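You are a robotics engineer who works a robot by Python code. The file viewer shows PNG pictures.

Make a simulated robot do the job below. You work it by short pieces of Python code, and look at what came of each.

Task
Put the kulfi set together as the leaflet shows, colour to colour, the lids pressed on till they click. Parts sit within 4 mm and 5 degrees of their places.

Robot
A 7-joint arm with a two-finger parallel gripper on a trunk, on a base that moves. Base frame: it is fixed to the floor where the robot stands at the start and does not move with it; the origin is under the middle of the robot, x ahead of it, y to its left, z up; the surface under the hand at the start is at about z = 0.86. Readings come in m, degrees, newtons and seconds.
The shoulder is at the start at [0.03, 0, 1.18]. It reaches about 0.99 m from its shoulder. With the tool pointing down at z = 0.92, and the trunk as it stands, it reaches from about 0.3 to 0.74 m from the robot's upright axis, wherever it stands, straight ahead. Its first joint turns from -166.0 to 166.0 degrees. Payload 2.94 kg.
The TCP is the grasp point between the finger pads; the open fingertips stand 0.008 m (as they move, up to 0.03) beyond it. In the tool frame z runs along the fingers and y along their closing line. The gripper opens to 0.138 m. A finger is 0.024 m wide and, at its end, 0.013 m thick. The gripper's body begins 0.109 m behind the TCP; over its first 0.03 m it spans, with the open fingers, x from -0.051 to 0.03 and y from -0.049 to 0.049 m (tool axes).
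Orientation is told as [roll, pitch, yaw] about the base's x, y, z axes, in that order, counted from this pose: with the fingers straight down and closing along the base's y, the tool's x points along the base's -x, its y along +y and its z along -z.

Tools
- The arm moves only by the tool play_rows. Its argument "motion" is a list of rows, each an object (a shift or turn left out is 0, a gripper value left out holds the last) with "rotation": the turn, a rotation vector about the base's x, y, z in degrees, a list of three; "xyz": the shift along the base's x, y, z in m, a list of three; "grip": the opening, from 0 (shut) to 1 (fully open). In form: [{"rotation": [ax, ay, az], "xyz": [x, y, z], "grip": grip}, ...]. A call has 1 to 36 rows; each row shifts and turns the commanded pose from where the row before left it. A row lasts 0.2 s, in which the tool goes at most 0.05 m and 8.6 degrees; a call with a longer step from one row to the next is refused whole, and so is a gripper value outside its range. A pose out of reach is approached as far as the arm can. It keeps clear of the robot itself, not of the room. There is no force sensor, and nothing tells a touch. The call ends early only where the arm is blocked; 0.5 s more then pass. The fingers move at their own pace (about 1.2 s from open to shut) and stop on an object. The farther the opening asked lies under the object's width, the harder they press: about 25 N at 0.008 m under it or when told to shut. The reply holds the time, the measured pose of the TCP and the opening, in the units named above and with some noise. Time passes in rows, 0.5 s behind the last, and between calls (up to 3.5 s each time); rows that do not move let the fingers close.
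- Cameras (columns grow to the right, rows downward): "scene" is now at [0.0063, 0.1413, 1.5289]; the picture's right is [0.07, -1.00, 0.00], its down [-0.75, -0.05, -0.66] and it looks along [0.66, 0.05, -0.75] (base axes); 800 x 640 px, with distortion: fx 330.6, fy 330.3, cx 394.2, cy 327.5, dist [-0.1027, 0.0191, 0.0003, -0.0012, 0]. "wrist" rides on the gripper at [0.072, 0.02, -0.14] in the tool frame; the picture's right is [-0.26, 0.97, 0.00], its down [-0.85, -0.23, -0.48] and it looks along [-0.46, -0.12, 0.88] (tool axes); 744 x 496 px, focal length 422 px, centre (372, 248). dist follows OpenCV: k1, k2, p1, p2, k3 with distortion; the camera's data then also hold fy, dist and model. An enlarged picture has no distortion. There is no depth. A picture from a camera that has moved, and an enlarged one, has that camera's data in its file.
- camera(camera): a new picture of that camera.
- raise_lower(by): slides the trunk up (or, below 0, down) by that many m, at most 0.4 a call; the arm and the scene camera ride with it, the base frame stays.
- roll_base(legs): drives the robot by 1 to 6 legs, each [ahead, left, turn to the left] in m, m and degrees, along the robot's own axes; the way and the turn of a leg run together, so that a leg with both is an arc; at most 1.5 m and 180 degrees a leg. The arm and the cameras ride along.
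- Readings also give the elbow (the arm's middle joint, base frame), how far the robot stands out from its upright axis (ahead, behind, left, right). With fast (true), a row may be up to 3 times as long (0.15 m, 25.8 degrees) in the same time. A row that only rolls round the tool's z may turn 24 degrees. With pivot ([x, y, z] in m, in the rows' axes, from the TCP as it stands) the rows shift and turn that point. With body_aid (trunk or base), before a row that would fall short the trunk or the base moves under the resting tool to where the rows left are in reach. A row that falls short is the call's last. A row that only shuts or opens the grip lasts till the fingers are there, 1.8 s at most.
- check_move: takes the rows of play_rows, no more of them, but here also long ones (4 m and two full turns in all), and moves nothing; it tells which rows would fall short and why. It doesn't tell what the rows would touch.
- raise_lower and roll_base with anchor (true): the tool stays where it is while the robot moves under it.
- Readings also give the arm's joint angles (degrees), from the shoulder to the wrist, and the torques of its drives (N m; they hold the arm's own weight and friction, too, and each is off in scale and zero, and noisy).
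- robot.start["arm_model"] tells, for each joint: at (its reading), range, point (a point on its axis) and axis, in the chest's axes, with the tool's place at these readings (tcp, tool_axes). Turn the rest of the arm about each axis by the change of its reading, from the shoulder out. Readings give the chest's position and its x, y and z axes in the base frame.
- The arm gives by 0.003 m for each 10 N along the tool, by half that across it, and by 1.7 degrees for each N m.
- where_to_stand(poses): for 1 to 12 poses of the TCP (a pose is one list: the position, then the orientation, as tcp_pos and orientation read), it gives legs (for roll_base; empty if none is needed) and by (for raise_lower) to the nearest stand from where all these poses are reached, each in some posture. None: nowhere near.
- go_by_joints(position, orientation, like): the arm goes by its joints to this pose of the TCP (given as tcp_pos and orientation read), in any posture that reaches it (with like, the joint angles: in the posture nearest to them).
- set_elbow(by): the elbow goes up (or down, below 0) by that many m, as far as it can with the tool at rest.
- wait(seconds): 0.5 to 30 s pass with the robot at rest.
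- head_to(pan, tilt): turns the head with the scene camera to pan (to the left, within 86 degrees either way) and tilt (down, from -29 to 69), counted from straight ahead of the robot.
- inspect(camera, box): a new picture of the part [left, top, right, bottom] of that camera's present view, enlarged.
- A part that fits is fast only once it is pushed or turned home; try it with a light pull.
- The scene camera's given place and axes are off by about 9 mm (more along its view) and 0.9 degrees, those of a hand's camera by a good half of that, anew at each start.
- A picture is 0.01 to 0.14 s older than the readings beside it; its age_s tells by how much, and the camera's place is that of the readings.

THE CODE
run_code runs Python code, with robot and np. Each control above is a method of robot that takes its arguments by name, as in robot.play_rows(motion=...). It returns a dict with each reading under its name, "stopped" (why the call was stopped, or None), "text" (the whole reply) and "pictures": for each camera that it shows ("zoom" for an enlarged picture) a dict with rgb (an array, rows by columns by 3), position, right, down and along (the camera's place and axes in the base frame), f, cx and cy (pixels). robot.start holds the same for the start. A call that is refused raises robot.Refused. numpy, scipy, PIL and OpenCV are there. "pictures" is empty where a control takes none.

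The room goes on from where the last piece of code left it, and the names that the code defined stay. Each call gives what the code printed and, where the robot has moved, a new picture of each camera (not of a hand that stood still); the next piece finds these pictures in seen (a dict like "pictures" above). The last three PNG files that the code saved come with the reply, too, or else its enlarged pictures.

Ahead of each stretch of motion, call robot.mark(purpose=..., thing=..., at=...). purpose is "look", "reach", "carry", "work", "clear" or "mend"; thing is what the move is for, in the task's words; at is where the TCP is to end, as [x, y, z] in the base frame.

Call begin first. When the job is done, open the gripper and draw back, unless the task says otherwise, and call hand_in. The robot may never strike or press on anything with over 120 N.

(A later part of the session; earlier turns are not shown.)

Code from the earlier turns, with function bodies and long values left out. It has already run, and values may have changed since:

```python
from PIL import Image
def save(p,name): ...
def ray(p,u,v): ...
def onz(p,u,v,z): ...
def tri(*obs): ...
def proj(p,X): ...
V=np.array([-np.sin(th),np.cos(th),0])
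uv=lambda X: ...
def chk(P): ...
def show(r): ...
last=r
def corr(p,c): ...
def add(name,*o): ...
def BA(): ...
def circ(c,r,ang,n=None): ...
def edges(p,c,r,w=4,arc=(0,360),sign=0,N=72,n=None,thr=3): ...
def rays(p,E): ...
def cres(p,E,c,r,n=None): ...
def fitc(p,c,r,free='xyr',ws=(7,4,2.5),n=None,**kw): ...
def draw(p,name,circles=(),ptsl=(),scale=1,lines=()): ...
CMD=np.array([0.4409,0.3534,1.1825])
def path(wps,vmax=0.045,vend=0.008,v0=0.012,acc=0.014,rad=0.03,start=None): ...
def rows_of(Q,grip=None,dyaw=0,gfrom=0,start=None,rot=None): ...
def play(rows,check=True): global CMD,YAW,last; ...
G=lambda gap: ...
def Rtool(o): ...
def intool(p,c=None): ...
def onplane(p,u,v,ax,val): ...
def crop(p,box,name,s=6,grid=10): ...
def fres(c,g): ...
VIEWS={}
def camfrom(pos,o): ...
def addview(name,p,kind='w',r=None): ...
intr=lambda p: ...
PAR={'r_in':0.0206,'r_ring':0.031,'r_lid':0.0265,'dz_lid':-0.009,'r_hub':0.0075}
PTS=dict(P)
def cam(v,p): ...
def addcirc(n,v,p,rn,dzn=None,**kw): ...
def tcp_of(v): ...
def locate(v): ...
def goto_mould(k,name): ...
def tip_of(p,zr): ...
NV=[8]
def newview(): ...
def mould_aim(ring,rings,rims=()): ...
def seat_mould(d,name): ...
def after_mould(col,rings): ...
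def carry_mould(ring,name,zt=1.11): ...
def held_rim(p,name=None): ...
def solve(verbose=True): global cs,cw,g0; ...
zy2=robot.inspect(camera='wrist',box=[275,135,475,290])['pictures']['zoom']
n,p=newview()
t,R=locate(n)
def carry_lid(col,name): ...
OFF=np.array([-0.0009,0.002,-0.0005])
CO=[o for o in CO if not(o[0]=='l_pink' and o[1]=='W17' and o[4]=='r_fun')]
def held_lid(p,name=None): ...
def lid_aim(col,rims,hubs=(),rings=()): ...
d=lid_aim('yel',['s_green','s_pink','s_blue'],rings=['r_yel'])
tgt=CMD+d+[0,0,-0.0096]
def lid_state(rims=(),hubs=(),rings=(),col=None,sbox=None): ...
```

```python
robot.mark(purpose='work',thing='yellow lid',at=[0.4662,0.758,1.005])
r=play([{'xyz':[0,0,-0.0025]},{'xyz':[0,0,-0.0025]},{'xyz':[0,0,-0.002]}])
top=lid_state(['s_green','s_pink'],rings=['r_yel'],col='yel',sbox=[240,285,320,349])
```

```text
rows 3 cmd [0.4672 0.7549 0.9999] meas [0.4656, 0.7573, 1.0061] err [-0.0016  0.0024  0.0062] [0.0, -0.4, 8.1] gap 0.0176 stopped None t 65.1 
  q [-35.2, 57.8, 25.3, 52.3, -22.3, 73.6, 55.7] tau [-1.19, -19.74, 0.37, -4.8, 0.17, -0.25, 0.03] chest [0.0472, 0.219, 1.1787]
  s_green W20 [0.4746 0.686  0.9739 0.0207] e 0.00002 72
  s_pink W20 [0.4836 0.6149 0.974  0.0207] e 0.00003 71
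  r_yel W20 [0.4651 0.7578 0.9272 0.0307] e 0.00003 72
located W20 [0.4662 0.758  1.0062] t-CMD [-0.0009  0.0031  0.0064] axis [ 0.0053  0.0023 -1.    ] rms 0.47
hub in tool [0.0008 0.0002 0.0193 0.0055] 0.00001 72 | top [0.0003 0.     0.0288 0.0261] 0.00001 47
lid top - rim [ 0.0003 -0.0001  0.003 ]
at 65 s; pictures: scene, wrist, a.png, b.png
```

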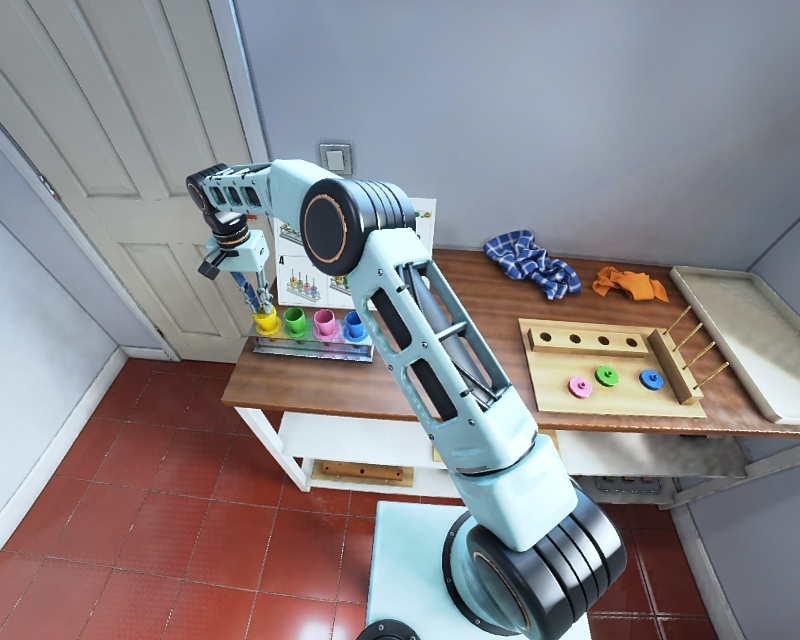

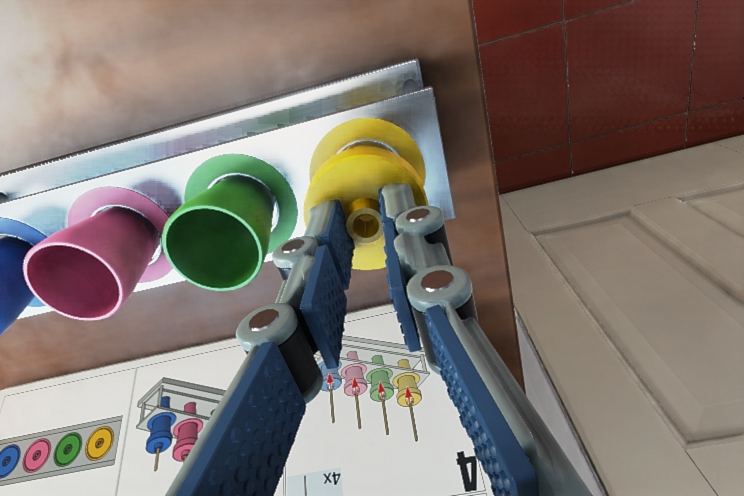

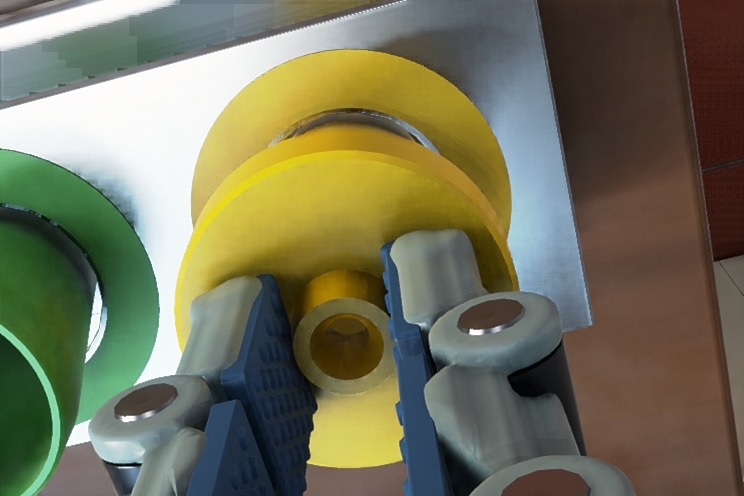

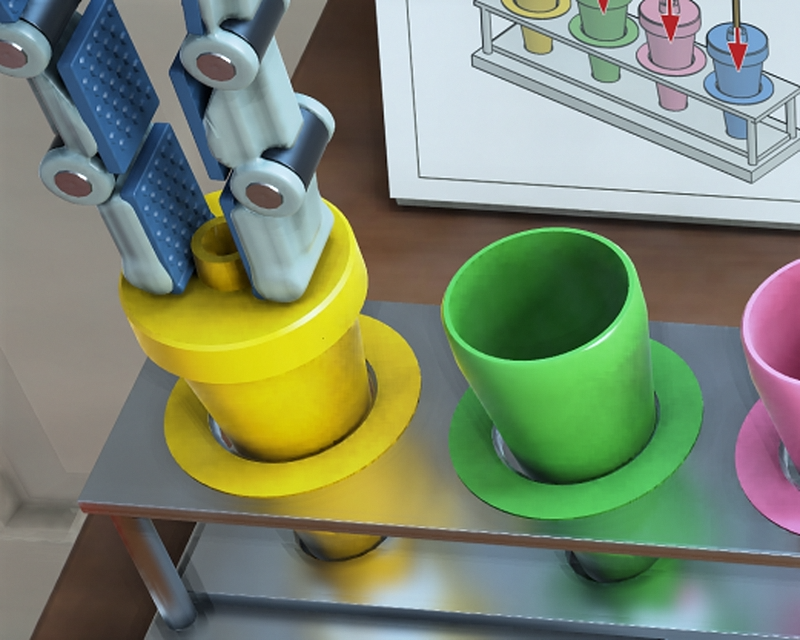

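```python
sA=robot.inspect(camera='scene',box=[240,295,305,360])['pictures']['zoom'];save(sA,'c.png')
r=play([{'xyz':[0,0,0.005]},{'xyz':[0,0,0.005]},{'xyz':[0,0,0.002]}])
top=lid_state(['s_green','s_pink'],rings=['r_yel'],col='yel',sbox=[240,295,305,360])
```

```text
rows 3 cmd [0.4672 0.7549 1.0119] meas [0.4648, 0.7568, 1.0109] err [-0.0024  0.0019 -0.001 ] [-0.1, -0.1, 8.3] gap 0.0176 stopped None t 66.1 
  q [-35.2, 57.3, 25.3, 52.1, -22.1, 74.3, 55.5] tau [-0.87, -30.58, 1.53, -8.55, 0.16, 0.06, 0.07] chest [0.0478, 0.2194, 1.1783]
  s_green W21 [0.4748 0.6864 0.9739 0.0208] e 0.00003 72
  s_pink W21 [0.484  0.615  0.974  0.0208] e 0.00004 71
  r_yel W21 [0.4648 0.7587 0.9272 0.0308] e 0.00003 72
located W21 [0.4659 0.7577 1.0109] t-CMD [-0.0013  0.0028 -0.001 ] axis [ 0.0016 -0.0013 -1.    ] rms 0.54
hub in tool [0.0008 0.0002 0.0193 0.0055] 0.00001 72 | top [0.0003 0.     0.029  0.0261] 0.00002 46
lid top - rim [-0.0002 -0.0005  0.0075]
at 66 s; pictures: scene, wrist, c.png, a.png, b.png
```

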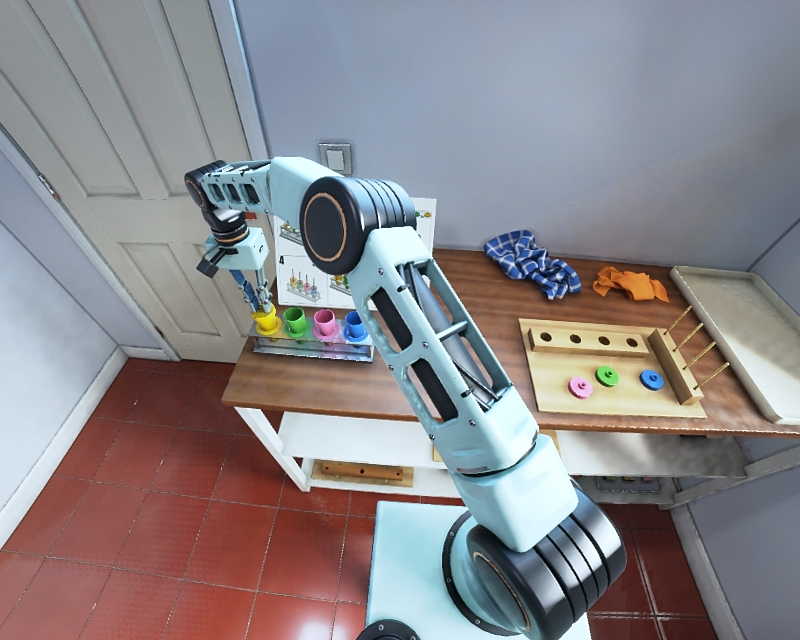

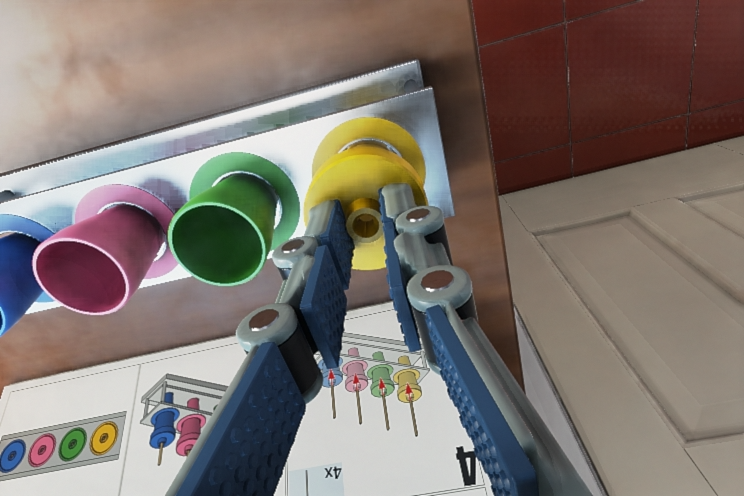

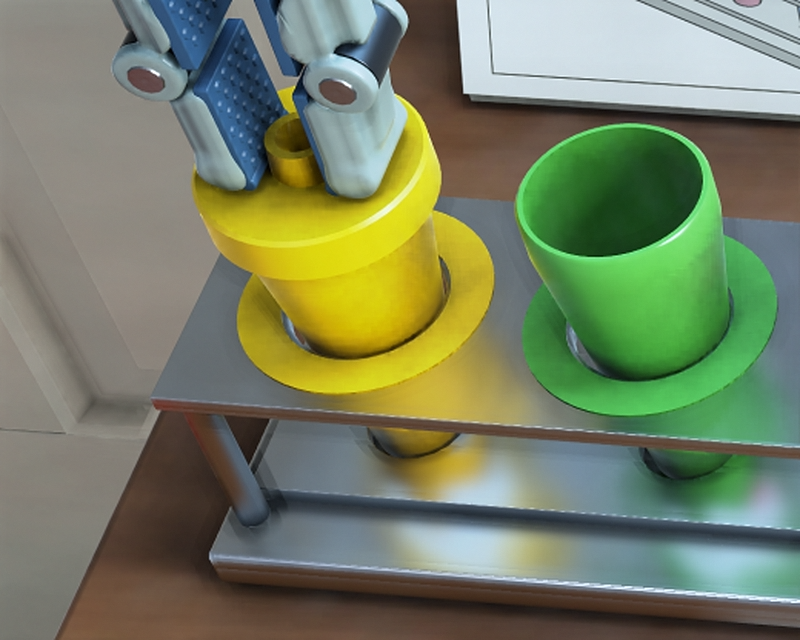

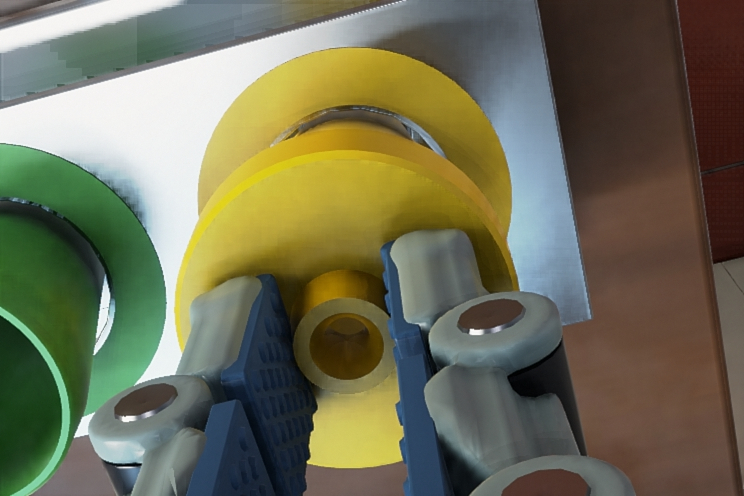

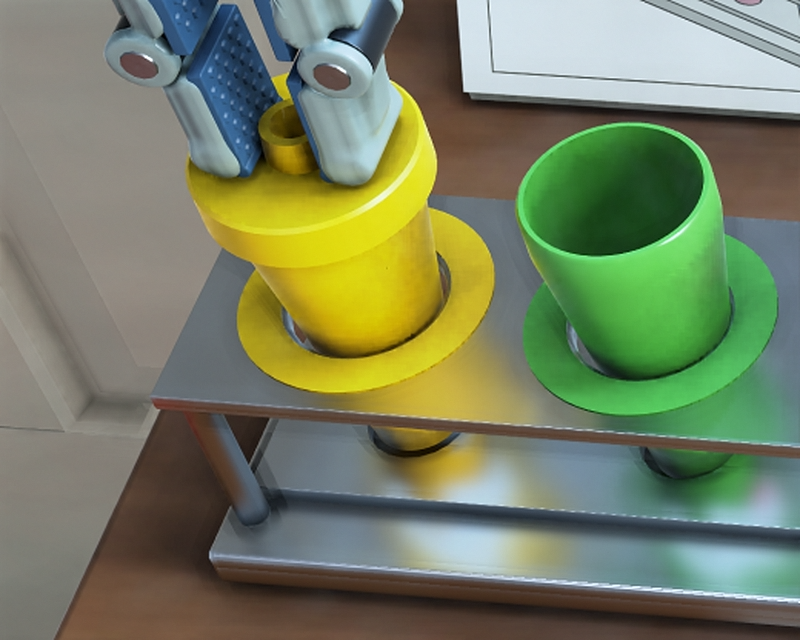

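```python
r=play([{'xyz':[0.0002,0.0002,-0.005]},{'xyz':[0,0,-0.005]},{'xyz':[0,0,-0.0035]},{'xyz':[0,0,-0.002]}])
top=lid_state(['s_green','s_pink'],rings=['r_yel'],col='yel',sbox=[240,295,305,360])
```

```text
rows 4 cmd [0.4674 0.7551 0.9964] meas [0.4667, 0.7579, 1.0064] err [-0.0007  0.0028  0.01  ] [0.2, -0.4, 8.1] gap 0.0176 stopped None t 66.9 
  q [-35.3, 57.8, 25.0, 52.3, -22.1, 73.4, 55.7] tau [-1.22, -15.82, 0.12, -3.02, 0.15, -0.3, 0.13] chest [0.0471, 0.2173, 1.1796]
  s_green W22 [0.4757 0.6868 0.9739 0.0207] e 0.00002 72
  s_pink W22 [0.4846 0.6159 0.974  0.0206] e 0.00002 72
  r_yel W22 [0.4661 0.7588 0.9272 0.0306] e 0.00004 68
located W22 [0.4659 0.7581 1.0062] t-CMD [-0.0015  0.0029  0.0099] axis [ 0.0055  0.0028 -1.    ] rms 0.59
hub in tool [0.0008 0.0002 0.0193 0.0055] 0.00001 72 | top [0.0003 0.     0.0288 0.0261] 0.00001 47
lid top - rim [-0.0001 -0.      0.003 ]
at 67 s; pictures: scene, wrist, a.png, b.png
```

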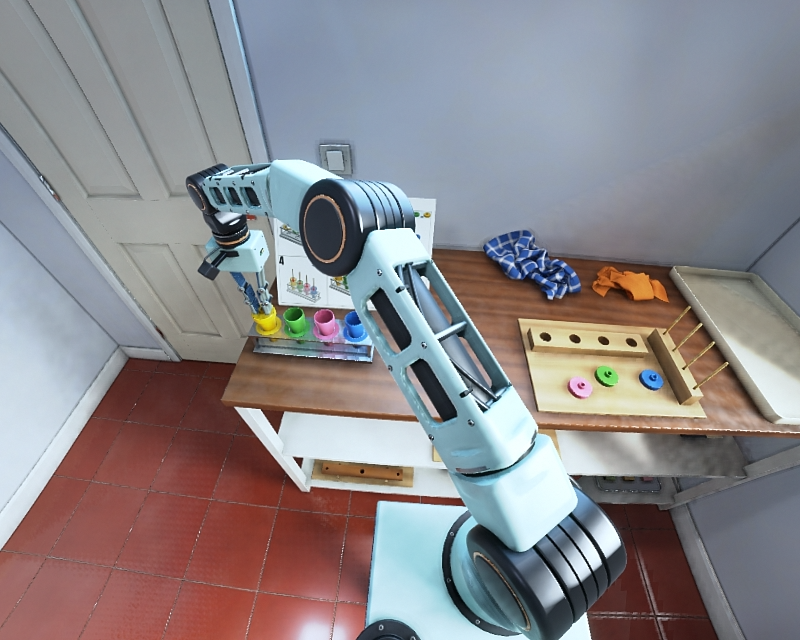

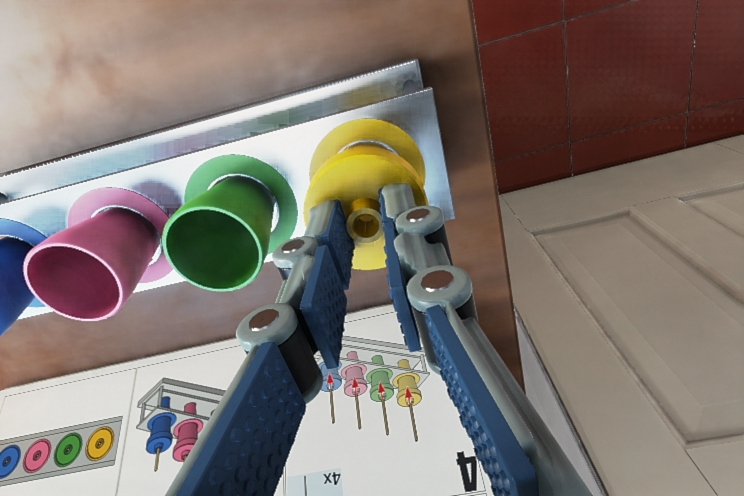

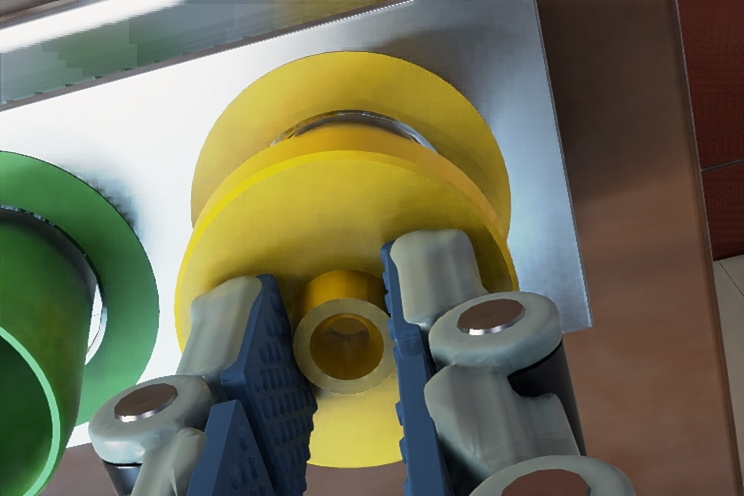

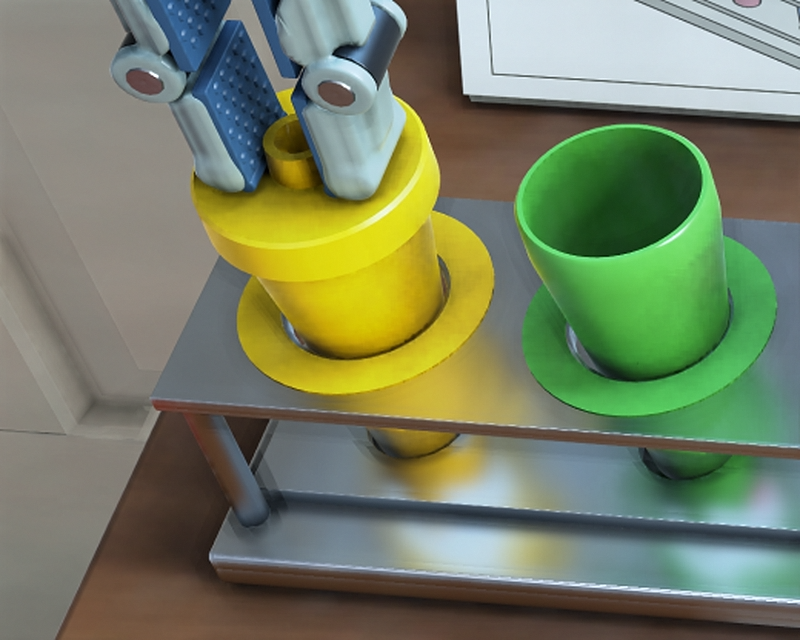

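```python
PTS['h_yel']=top+[0,0,0.0096]
addcirc('l_yel','W17',zy2,'r_fun',ws=(4,2.5),sign=1)
solve(False);print({k:PTS[k] for k in PTS if k[:2]=='l_'});print(tcp_of('W17')[0],tcp_of('W16')[0])
def release_lid(name,zc):
    robot.mark(purpose='clear',thing=name,at=[round(float(a),4) for a in (CMD[0],CMD[1],1.05)])
    dz=zc-CMD[2];rows=[{'xyz':[0,0,dz/2]},{'xyz':[0,0,dz/2]}] if abs(dz)>0.001 else []
    return play(rows+[{'grip':G(0.034)}])
def goto_lid(k,name,off=np.array([-0.0016,0.0026,0])):
    g=np.r_[PTS[k][:2],0.9108];c=g-off
    robot.mark(purpose='reach',thing=name,at=g.round(4).tolist())
    ent=PTS['r_blue'][:2]-0.09*V[:2]
    Q=path([np.r_[CMD[:2],1.05],np.r_[ent,1.045],np.r_[c[:2],0.96],c],rad=[0.022,0.06,0.03],vend=0.003,acc=0.010)
    return play(rows_of(Q)+[{'grip':G(0.006)}])
release_lid('yellow lid',1.0065)
r=goto_lid('l_green','green lid')
zy2=robot.inspect(camera='wrist',box=[275,135,475,290])['pictures']['zoom'];held_lid(zy2);save(zy2,'a.png')
```

```text
l_yel W17 [0.546  0.0552 0.8894 0.0056] e 0.00001 72
rms 0.7594779525619523 cw [ 0.0027 -0.0025  0.0028 -0.0024 -0.0039  0.0016] sd [0.0002 0.0005 0.0011 0.0009 0.0009 0.0008] 
 g [0.0116 0.0338 0.0011 0.0131 0.0129 0.0366 0.0077 0.0284] {'r_in': 0.0207, 'r_ring': 0.031, 'r_lid': 0.0263, 'dz_lid': -0.0086, 'r_hub': 0.008, 'r_fun': 0.0055}
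{'l_green': array([ 0.5327, -0.0725,  0.8894]), 'l_pink': array([0.4856, 0.0012, 0.8904]), 'l_yel': array([0.5458, 0.0546, 0.8896]), 'l_blue': array([ 0.5463, -0.1889,  0.89  ])}
[0.5458 0.0548 0.9105] [0.5451 0.0553 0.9391]
rows 3 cmd [0.4674 0.7551 1.0065] meas [0.4662, 0.7585, 1.0063] err [-0.0012  0.0034 -0.0002] [0.2, 0.1, 8.2] gap 0.0338 stopped None t 67.8 
  q [-35.1, 57.7, 25.1, 52.1, -21.8, 73.9, 55.3] tau [-0.69, -28.58, 1.32, -6.49, 0.18, 0.04, 0.08] chest [0.0482, 0.2194, 1.1785]
rows 26 cmd [ 0.5343 -0.0751  0.9108] meas [0.5328, -0.073, 0.9122] err [-0.0015  0.0021  0.0014] [0.0, 0.0, 8.3] gap 0.0165 stopped None t 74.0 
  q [53.4, 45.9, 17.5, 91.8, -17.8, 45.0, -28.4] tau [-0.71, -24.19, 0.77, -6.07, 0.04, -0.01, 0.08] chest [0.0486, 0.2196, 1.1802]
hub in tool [0.0009 0.0002 0.0193 0.0055] 0.00002 72 | top [0.0005 0.0001 0.0287 0.0261] 0.00001 48
at 74 s; pictures: scene, wrist, a.png
```

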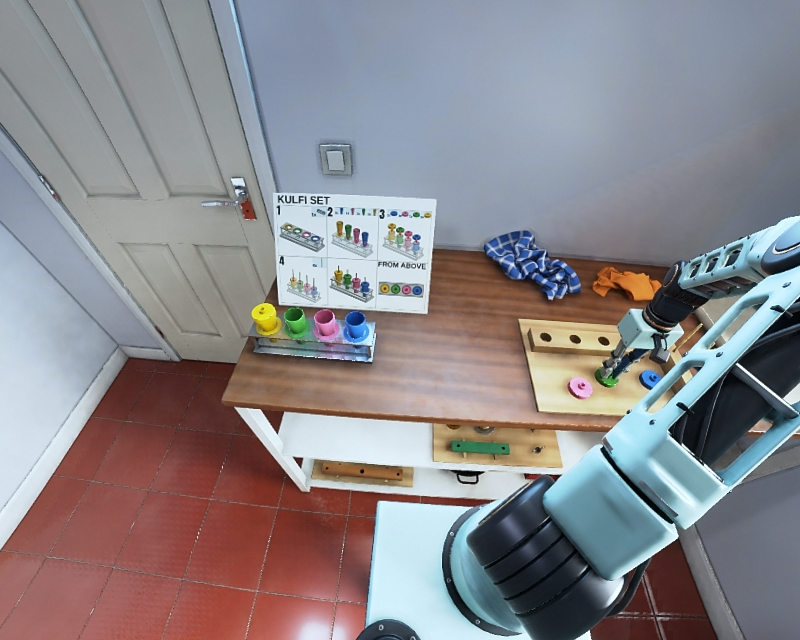

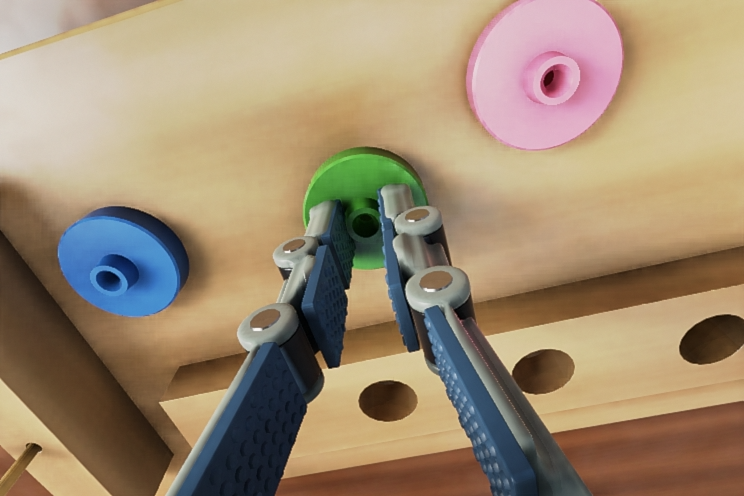

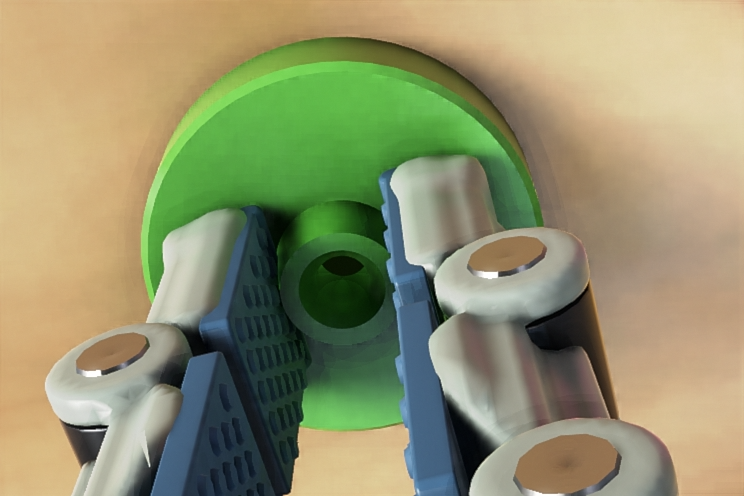

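```python
n,p=newview()
addcirc('l_pink',n,p,'r_hub',ws=(4,2.5,1.5));addcirc('l_blue',n,p,'r_hub',ws=(4,2.5,1.5));addcirc('l_blue',n,p,'r_fun',ws=(3,2,1.5),sign=1);addcirc('l_green',n,zy2,'r_fun',ws=(5,3,2),sign=1)
addcirc('l_blue','W10',VIEWS_P if False else seen['wrist'],'r_hub') if False else None
OFF=np.array([-0.0012,0.0028,-0.0007])
r=carry_lid('green','green lid')
```

```text
l_pink W23 [0.4859 0.0008 0.8904 0.008 ] e 0.00003 71
  l_blue W23 [ 0.5463 -0.1894  0.89    0.0081] e 0.00004 71
  l_blue W23 [ 0.5463 -0.1895  0.89    0.0054] e 0.00002 70
  l_green W23 [ 0.5336 -0.0724  0.8894  0.0056] e 0.00001 72
rows 22 cmd [0.4765 0.6833 1.04  ] meas [0.475, 0.6864, 1.0402] err [-0.0015  0.0031  0.0002] [0.0, 0.0, 8.3] gap 0.0165 stopped None t 78.9 
  q [-25.3, 46.7, 28.8, 69.0, -22.0, 69.5, 53.8] tau [-0.41, -27.41, 1.76, -7.79, 0.19, 0.09, 0.05] chest [0.0486, 0.2192, 1.1792]
at 79 s; pictures: scene, wrist
```

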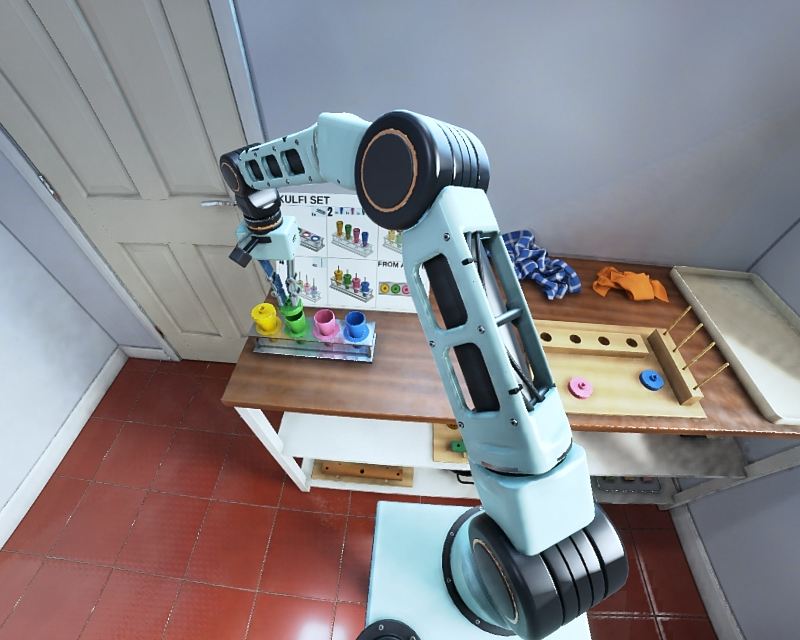

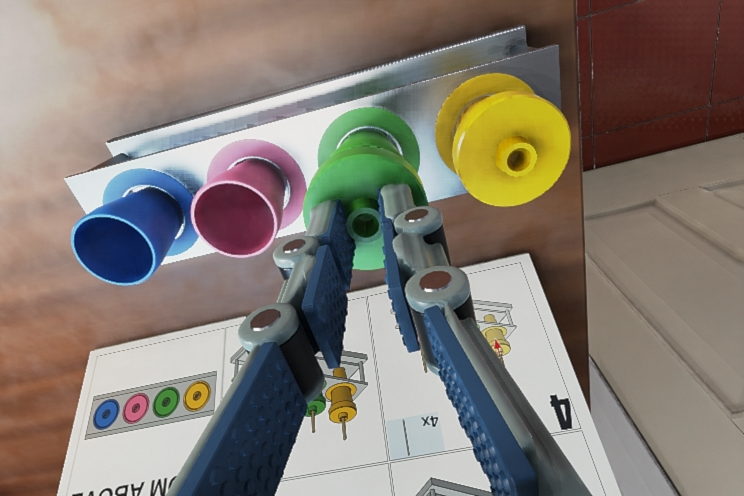

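```python
d=lid_aim('green',['s_pink','s_blue'],rings=['r_green'])
n='W%d'%(NV[0]-1)
zh=robot.inspect(camera='wrist',box=[440,80,590,215])['pictures']['zoom']
print(PTS['h_yel']);addcirc('h_yel',n,zh,'r_hub',ws=(8,4,2));addcirc('h_yel',n,zh,'r_fun',ws=(6,3,2),sign=1)
print(fitc(cam(n,zh),PTS['h_yel']-[0,0,0.0096],0.0261,free='xyz',ws=(4,2.5,2))[::2])
```

```text
s_pink W24 [0.4846 0.6154 0.9737 0.0207] e 0.00003 72
  s_blue W24 [0.4945 0.5444 0.9736 0.0207] e 0.00004 72
  r_green W24 [0.4749 0.6876 0.9266 0.0308] e 0.00004 70
located W24 [0.475  0.6869 1.0391] t-CMD [-0.0015  0.0036 -0.0009] axis [-0.     -0.0015 -1.    ] rms 0.54
hub in tool [0.001  0.0002 0.0193 0.0055] 0.00001 72 | top [0.0005 0.     0.0287 0.0261] 0.00002 46
rim - lid bottom [ 0.0008 -0.0007 -0.0241]
[0.4657 0.7581 0.987 ]
  h_yel W24 [0.4652 0.758  0.987  0.0079] e 0.00001 71
  h_yel W24 [0.4652 0.758  0.987  0.0055] e 0.00001 63
(array([0.4655, 0.7579, 0.9789, 0.0261]), 9.482918271242965e-05)
at 79 s; pictures: a.png
```

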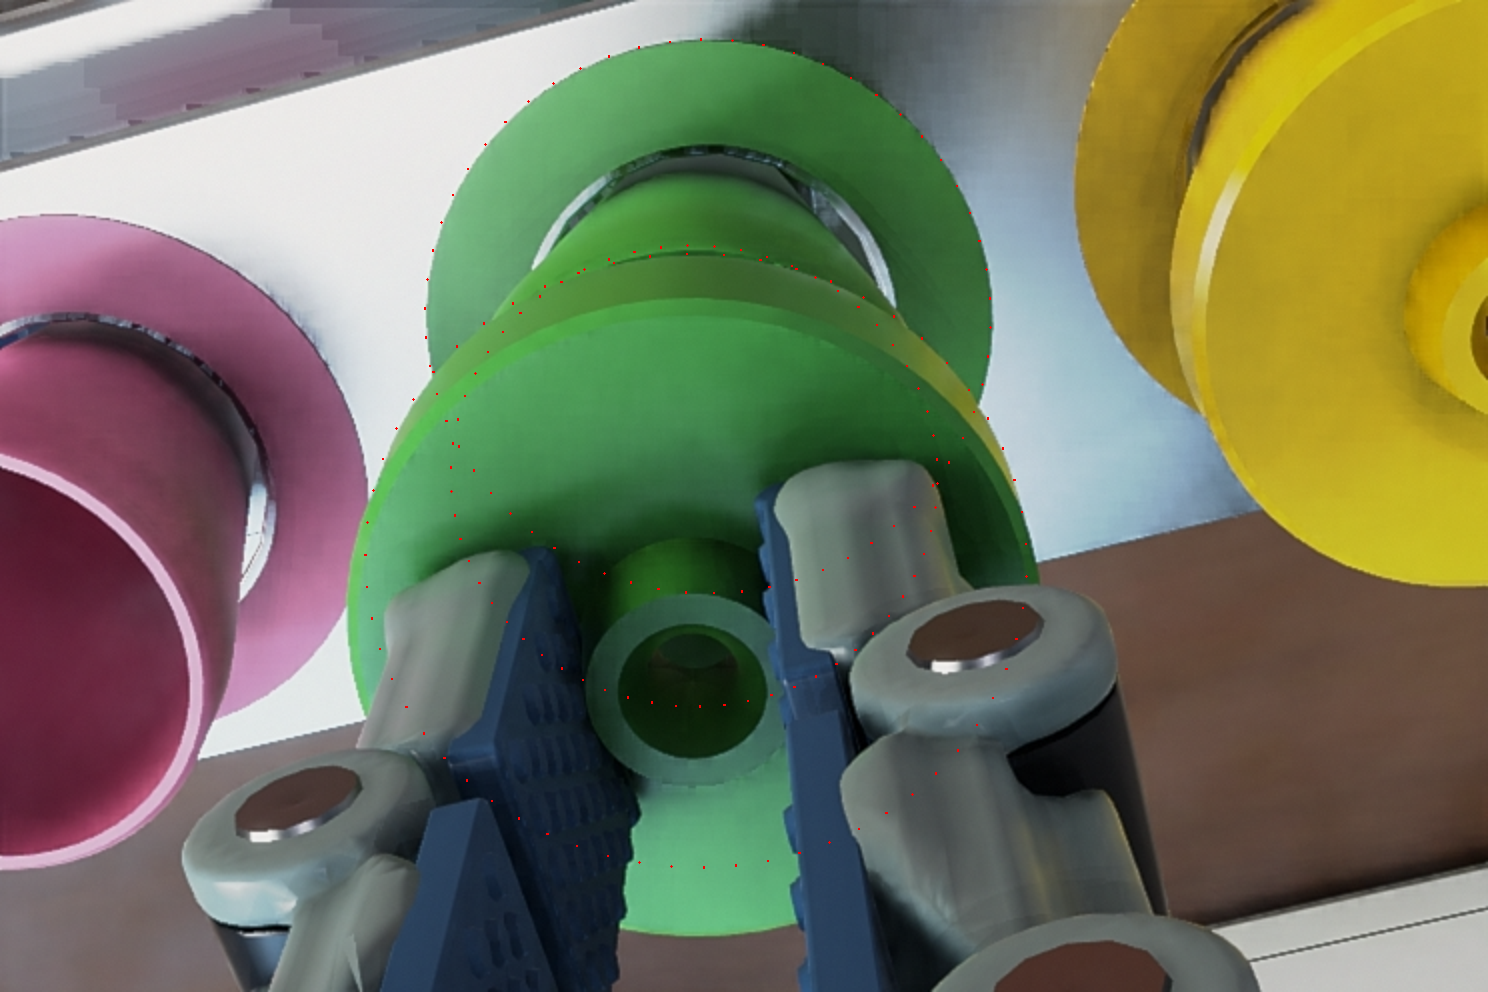

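```python
def press_lid(d,col,name):
    home=CMD+d+[0,0,-0.0096]
    r=play(rows_of(path([[home[0],home[1],CMD[2]-0.012],home+[0,0,0.001]],vmax=0.007,v0=0.006,vend=0.003,acc=0.002,rad=0.004)))
    e=r['tcp_pos'][2]-CMD[2]
    if r['stopped'] or e>0.003: print('caught on the rim?',e);return None
    robot.mark(purpose='work',thing=name,at=np.r_[PTS['s_'+col][:2],1.006].round(4).tolist())
    play([{'xyz':[0,0,-0.003]},{'xyz':[0,0,-0.003]},{'xyz':[0,0,-0.0025]},{'xyz':[0,0,-0.002]}])
    return home
home=press_lid(d,'green','green lid')
top=lid_state(['s_pink','s_blue'],rings=['r_green'],col='green',sbox=[265,297,330,362])
```

```text
rows 6 cmd [0.4773 0.6827 1.0073] meas [0.4757, 0.6858, 1.0064] err [-0.0016  0.0031 -0.0009] [0.0, 0.0, 8.3] gap 0.0165 stopped None t 80.3 
  q [-25.4, 48.6, 27.8, 71.1, -22.6, 65.7, 54.2] tau [-0.88, -27.08, 1.82, -7.71, 0.08, 0.12, 0.09] chest [0.0486, 0.2192, 1.1793]
rows 4 cmd [0.4773 0.6827 0.9968] meas [0.4753, 0.686, 1.0056] err [-0.002   0.0033  0.0088] [0.2, -0.2, 8.3] gap 0.0165 stopped None t 81.1 
  q [-25.6, 48.8, 27.7, 71.0, -22.7, 65.2, 54.3] tau [-0.04, -15.11, -0.07, -2.28, 0.08, -0.13, 0.01] chest [0.0477, 0.2183, 1.1785]
  s_pink W25 [0.4843 0.6154 0.9737 0.0206] e 0.00003 72
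  s_blue W25 [0.4941 0.5449 0.9736 0.0206] e 0.00003 72
  r_green W25 [0.4749 0.6872 0.9266 0.0306] e 0.00004 68
located W25 [0.4757 0.6862 1.0056] t-CMD [-0.0016  0.0035  0.0088] axis [ 0.0038  0.0018 -1.    ] rms 0.53
hub in tool [0.001  0.0002 0.0193 0.0055] 0.00001 72 | top [0.0005 0.     0.0287 0.0261] 0.00001 46
lid top - rim [-0.      0.0001  0.0032]
at 81 s; pictures: scene, wrist, a.png, b.png
```

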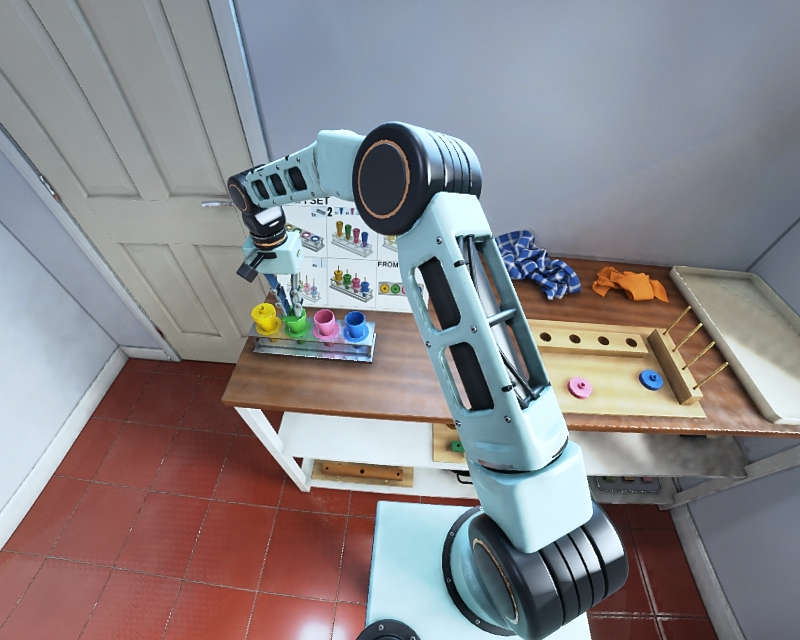

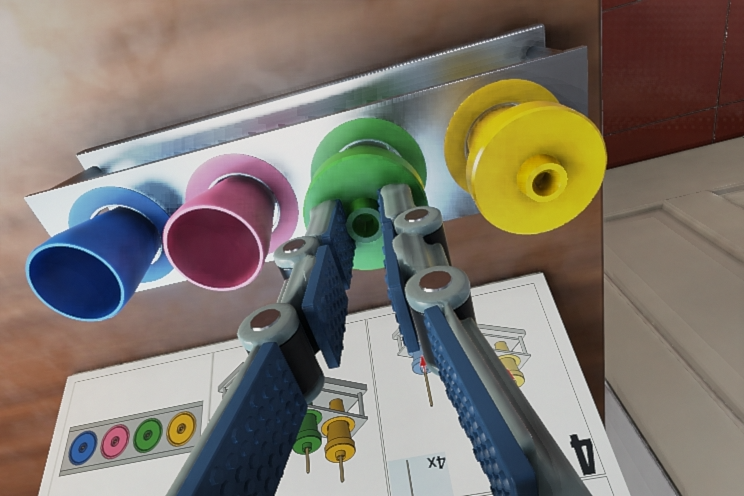

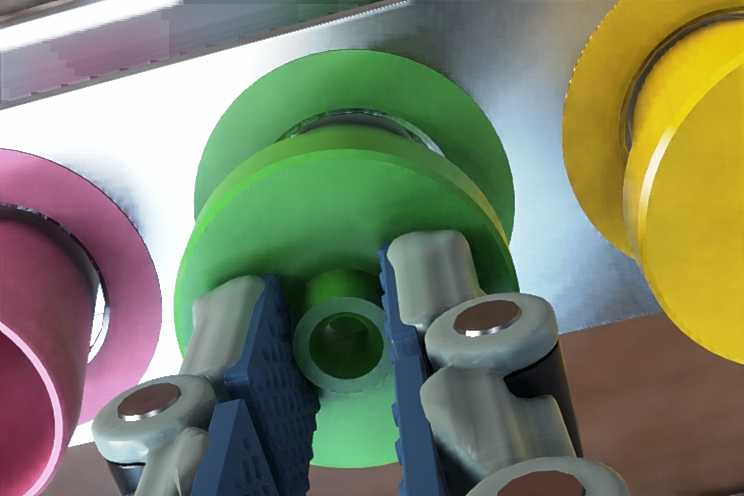

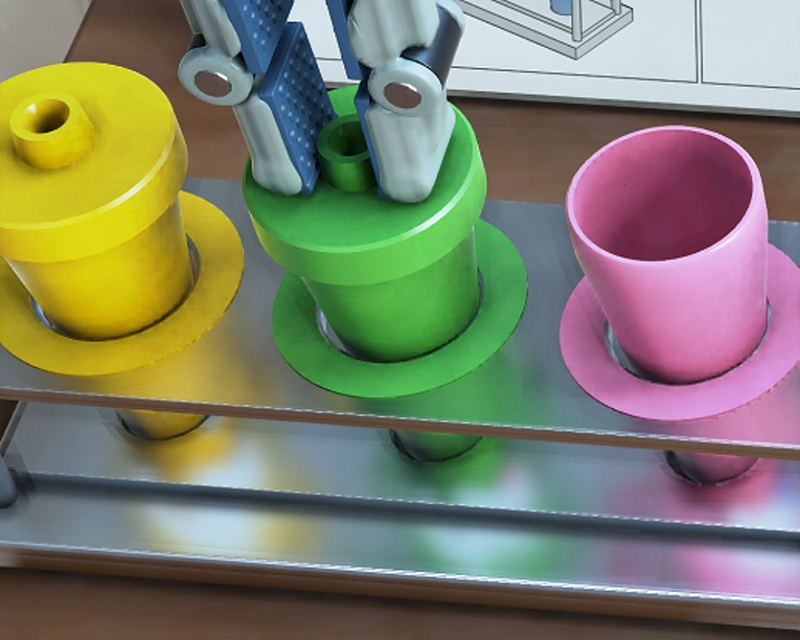

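```python
def pull_check(sbox):
    A=robot.inspect(camera='scene',box=sbox)['pictures']['zoom']
    play([{'xyz':[0,0,0.006]},{'xyz':[0,0,0.006]},{'xyz':[0,0,0.003]}])
    B=robot.inspect(camera='scene',box=sbox)['pictures']['zoom']
    Image.fromarray(np.hstack([A['rgb'][:,200:620],B['rgb'][:,200:620]])).resize((1260,960),Image.BICUBIC).save('a.png')
PTS['h_green']=top+[0,0,0.0096]
pull_check([265,300,330,365])
```

```text
rows 3 cmd [0.4773 0.6827 1.0118] meas [0.4746, 0.6858, 1.0112] err [-0.0027  0.0031 -0.0006] [0.0, 0.0, 8.3] gap 0.0165 stopped None t 82.1 
  q [-25.6, 48.4, 27.7, 70.8, -22.3, 66.1, 54.1] tau [-0.82, -28.06, 1.72, -7.97, 0.13, 0.17, 0.0] chest [0.0483, 0.2193, 1.1791]
at 82 s; pictures: scene, wrist, a.png
```

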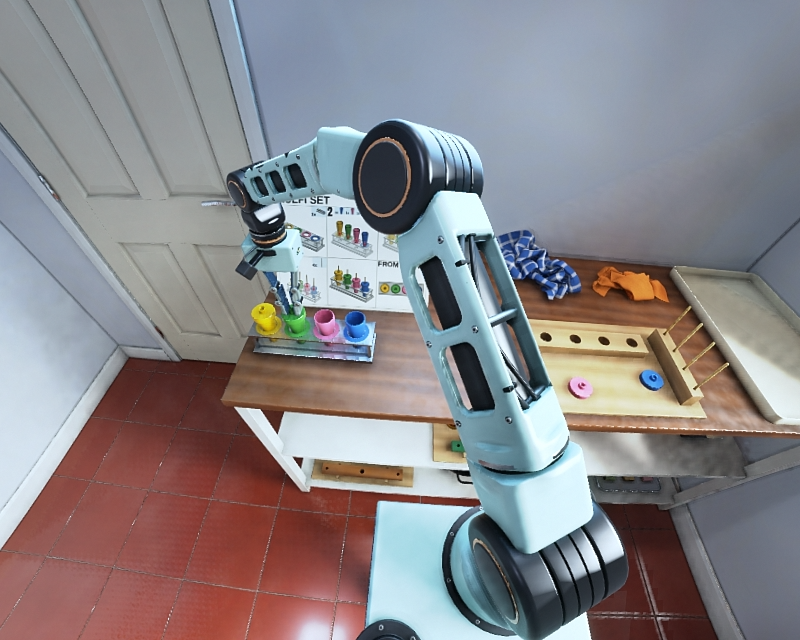

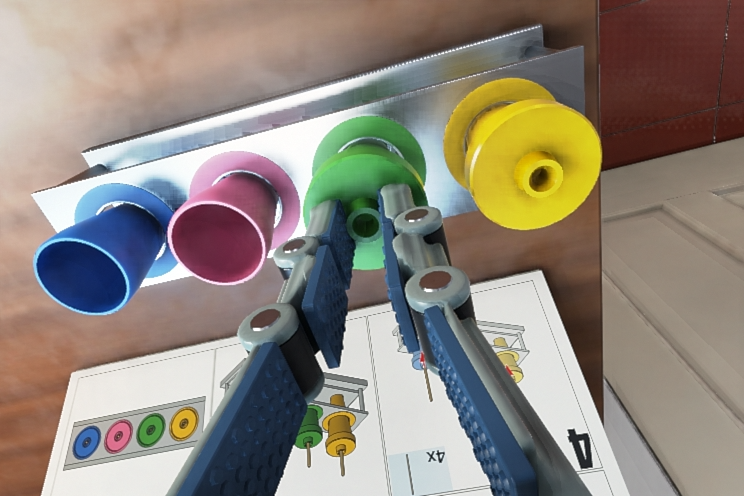

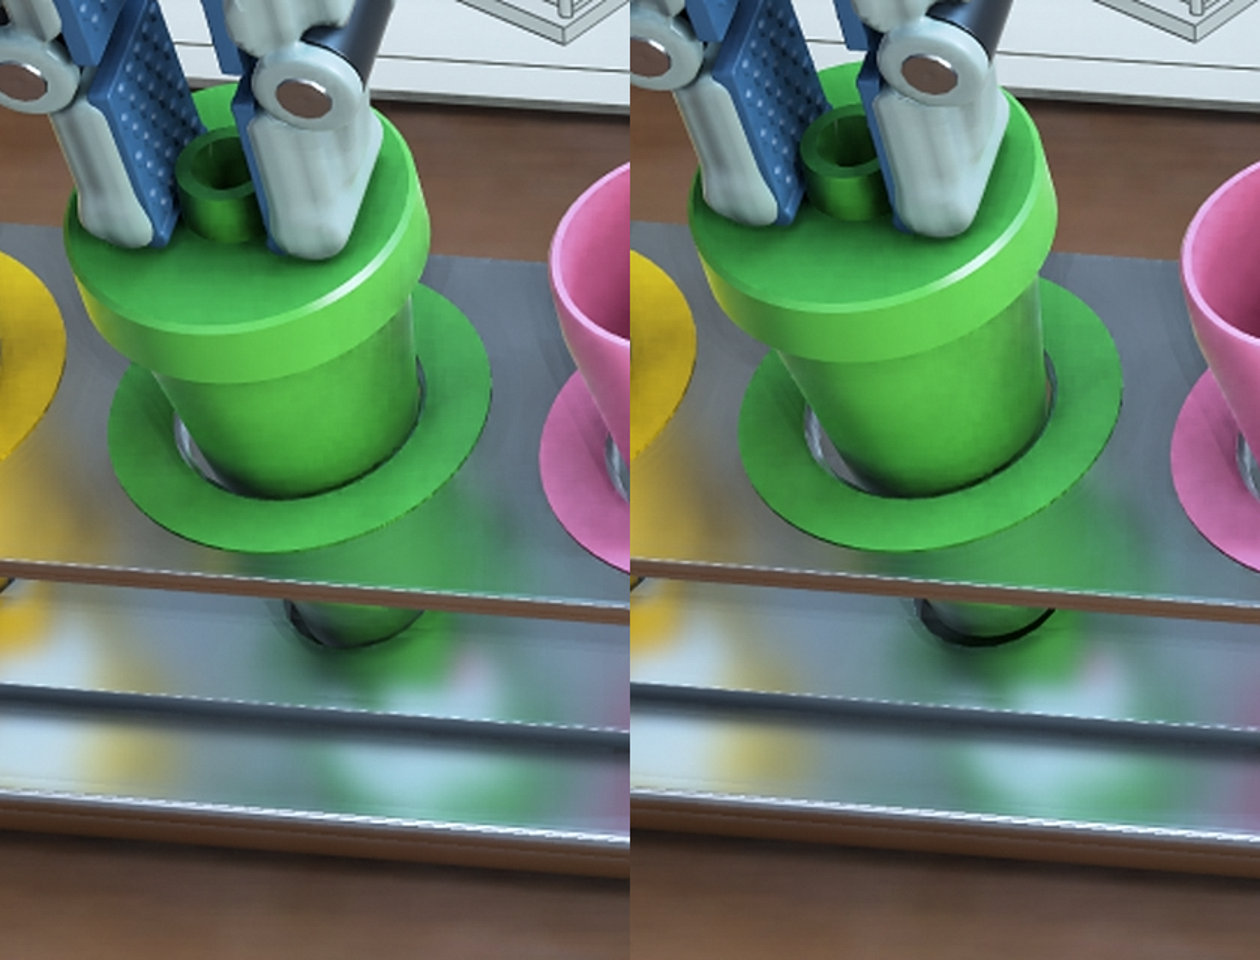

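```python
solve(False);print({k:PTS[k] for k in PTS if k[:2] in('l_','h_','s_')})
release_lid('green lid',1.0058)
r=goto_lid('l_pink','pink lid')
zy2=robot.inspect(camera='wrist',box=[275,135,475,290])['pictures']['zoom'];held_lid(zy2);save(zy2,'a.png')
```

```text
rms 0.7468905486940404 cw [ 0.0028 -0.0025  0.0028 -0.0024 -0.0043  0.0015] sd [0.0002 0.0005 0.0011 0.0009 0.0009 0.0007] 
 g [0.0116 0.0338 0.0011 0.0131 0.0129 0.0366 0.0077 0.0284] {'r_in': 0.0207, 'r_ring': 0.031, 'r_lid': 0.0263, 'dz_lid': -0.0086, 'r_hub': 0.008, 'r_fun': 0.0055}
{'l_green': array([ 0.5327, -0.0721,  0.8902]), 'l_pink': array([0.4857, 0.0009, 0.8901]), 'l_yel': array([0.5458, 0.0546, 0.8897]), 's_green': array([0.4753, 0.6862, 0.9738]), 's_blue': array([0.4945, 0.544 , 0.9737]), 'l_blue': array([ 0.5462, -0.1896,  0.8888]), 's_yel': array([0.4658, 0.7583, 0.9742]), 's_pink': array([0.4845, 0.615 , 0.9738]), 'h_yel': array([0.4658, 0.7586, 0.9855]), 'h_green': array([0.4753, 0.6862, 0.9865])}
rows 3 cmd [0.4773 0.6827 1.0058] meas [0.476, 0.6854, 1.0071] err [-0.0013  0.0027  0.0013] [0.0, 0.0, 8.3] gap 0.0331 stopped None t 83.2 
  q [-25.6, 48.6, 27.6, 71.1, -22.4, 65.5, 54.1] tau [-1.22, -24.25, 1.31, -7.06, 0.1, 0.14, 0.11] chest [0.048, 0.219, 1.1792]
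rows 23 cmd [ 0.4873 -0.0017  0.9108] meas [0.4868, 0.0018, 0.9111] err [-0.0005  0.0035  0.0003] [0.1, -0.2, 8.0] gap 0.0172 stopped None t 88.8 
  q [50.7, 37.1, 17.4, 109.7, -17.8, 35.7, -22.0] tau [-0.19, -19.24, 0.65, -5.14, 0.11, 0.03, 0.05] chest [0.0474, 0.2202, 1.1791]
hub in tool [0.0009 0.0003 0.0193 0.0055] 0.00001 72 | top [0.0004 0.0001 0.0289 0.0261] 0.00001 47
at 89 s; pictures: scene, wrist, a.png
```

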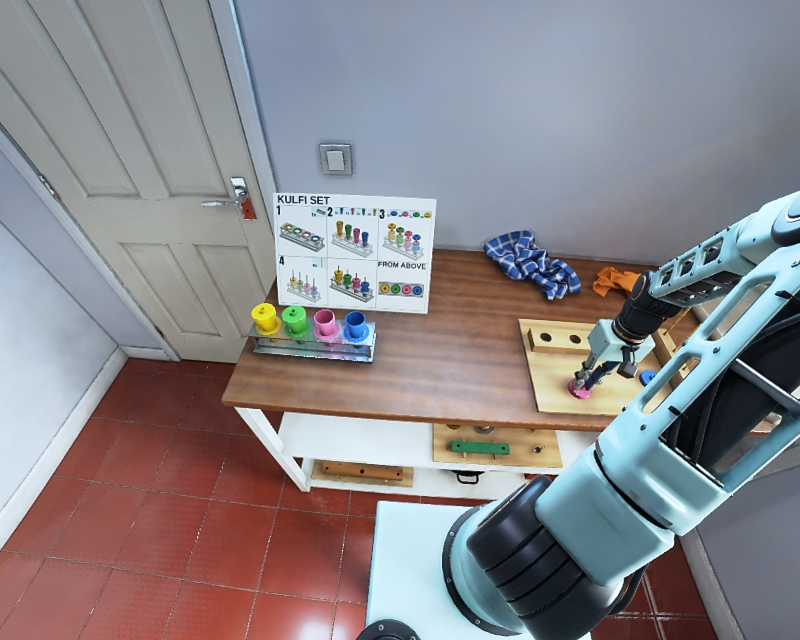

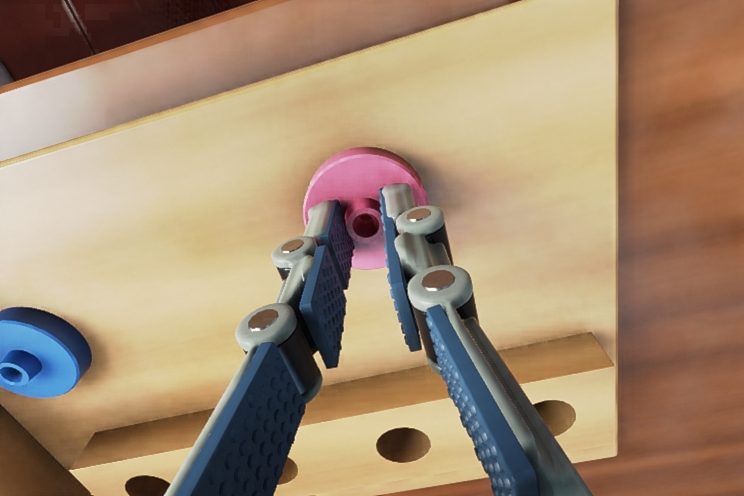

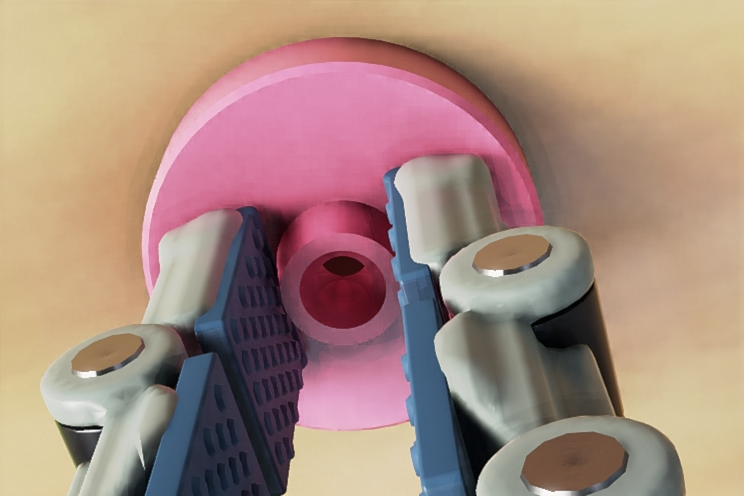

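```python
OFF=np.array([-0.0019,0.0034,-0.0007])
r=carry_lid('pink','pink lid')
```

```text
rows 19 cmd [0.4864 0.6116 1.04  ] meas [0.483, 0.6147, 1.0401] err [-0.0034  0.0031  0.0001] [0.1, -0.1, 7.9] gap 0.0172 stopped None t 93.0 
  q [-16.0, 39.6, 30.6, 82.5, -21.4, 63.6, 50.5] tau [-0.15, -25.29, 1.66, -7.17, 0.23, 0.04, 0.08] chest [0.0475, 0.22, 1.1793]
at 93 s; pictures: scene, wrist
```

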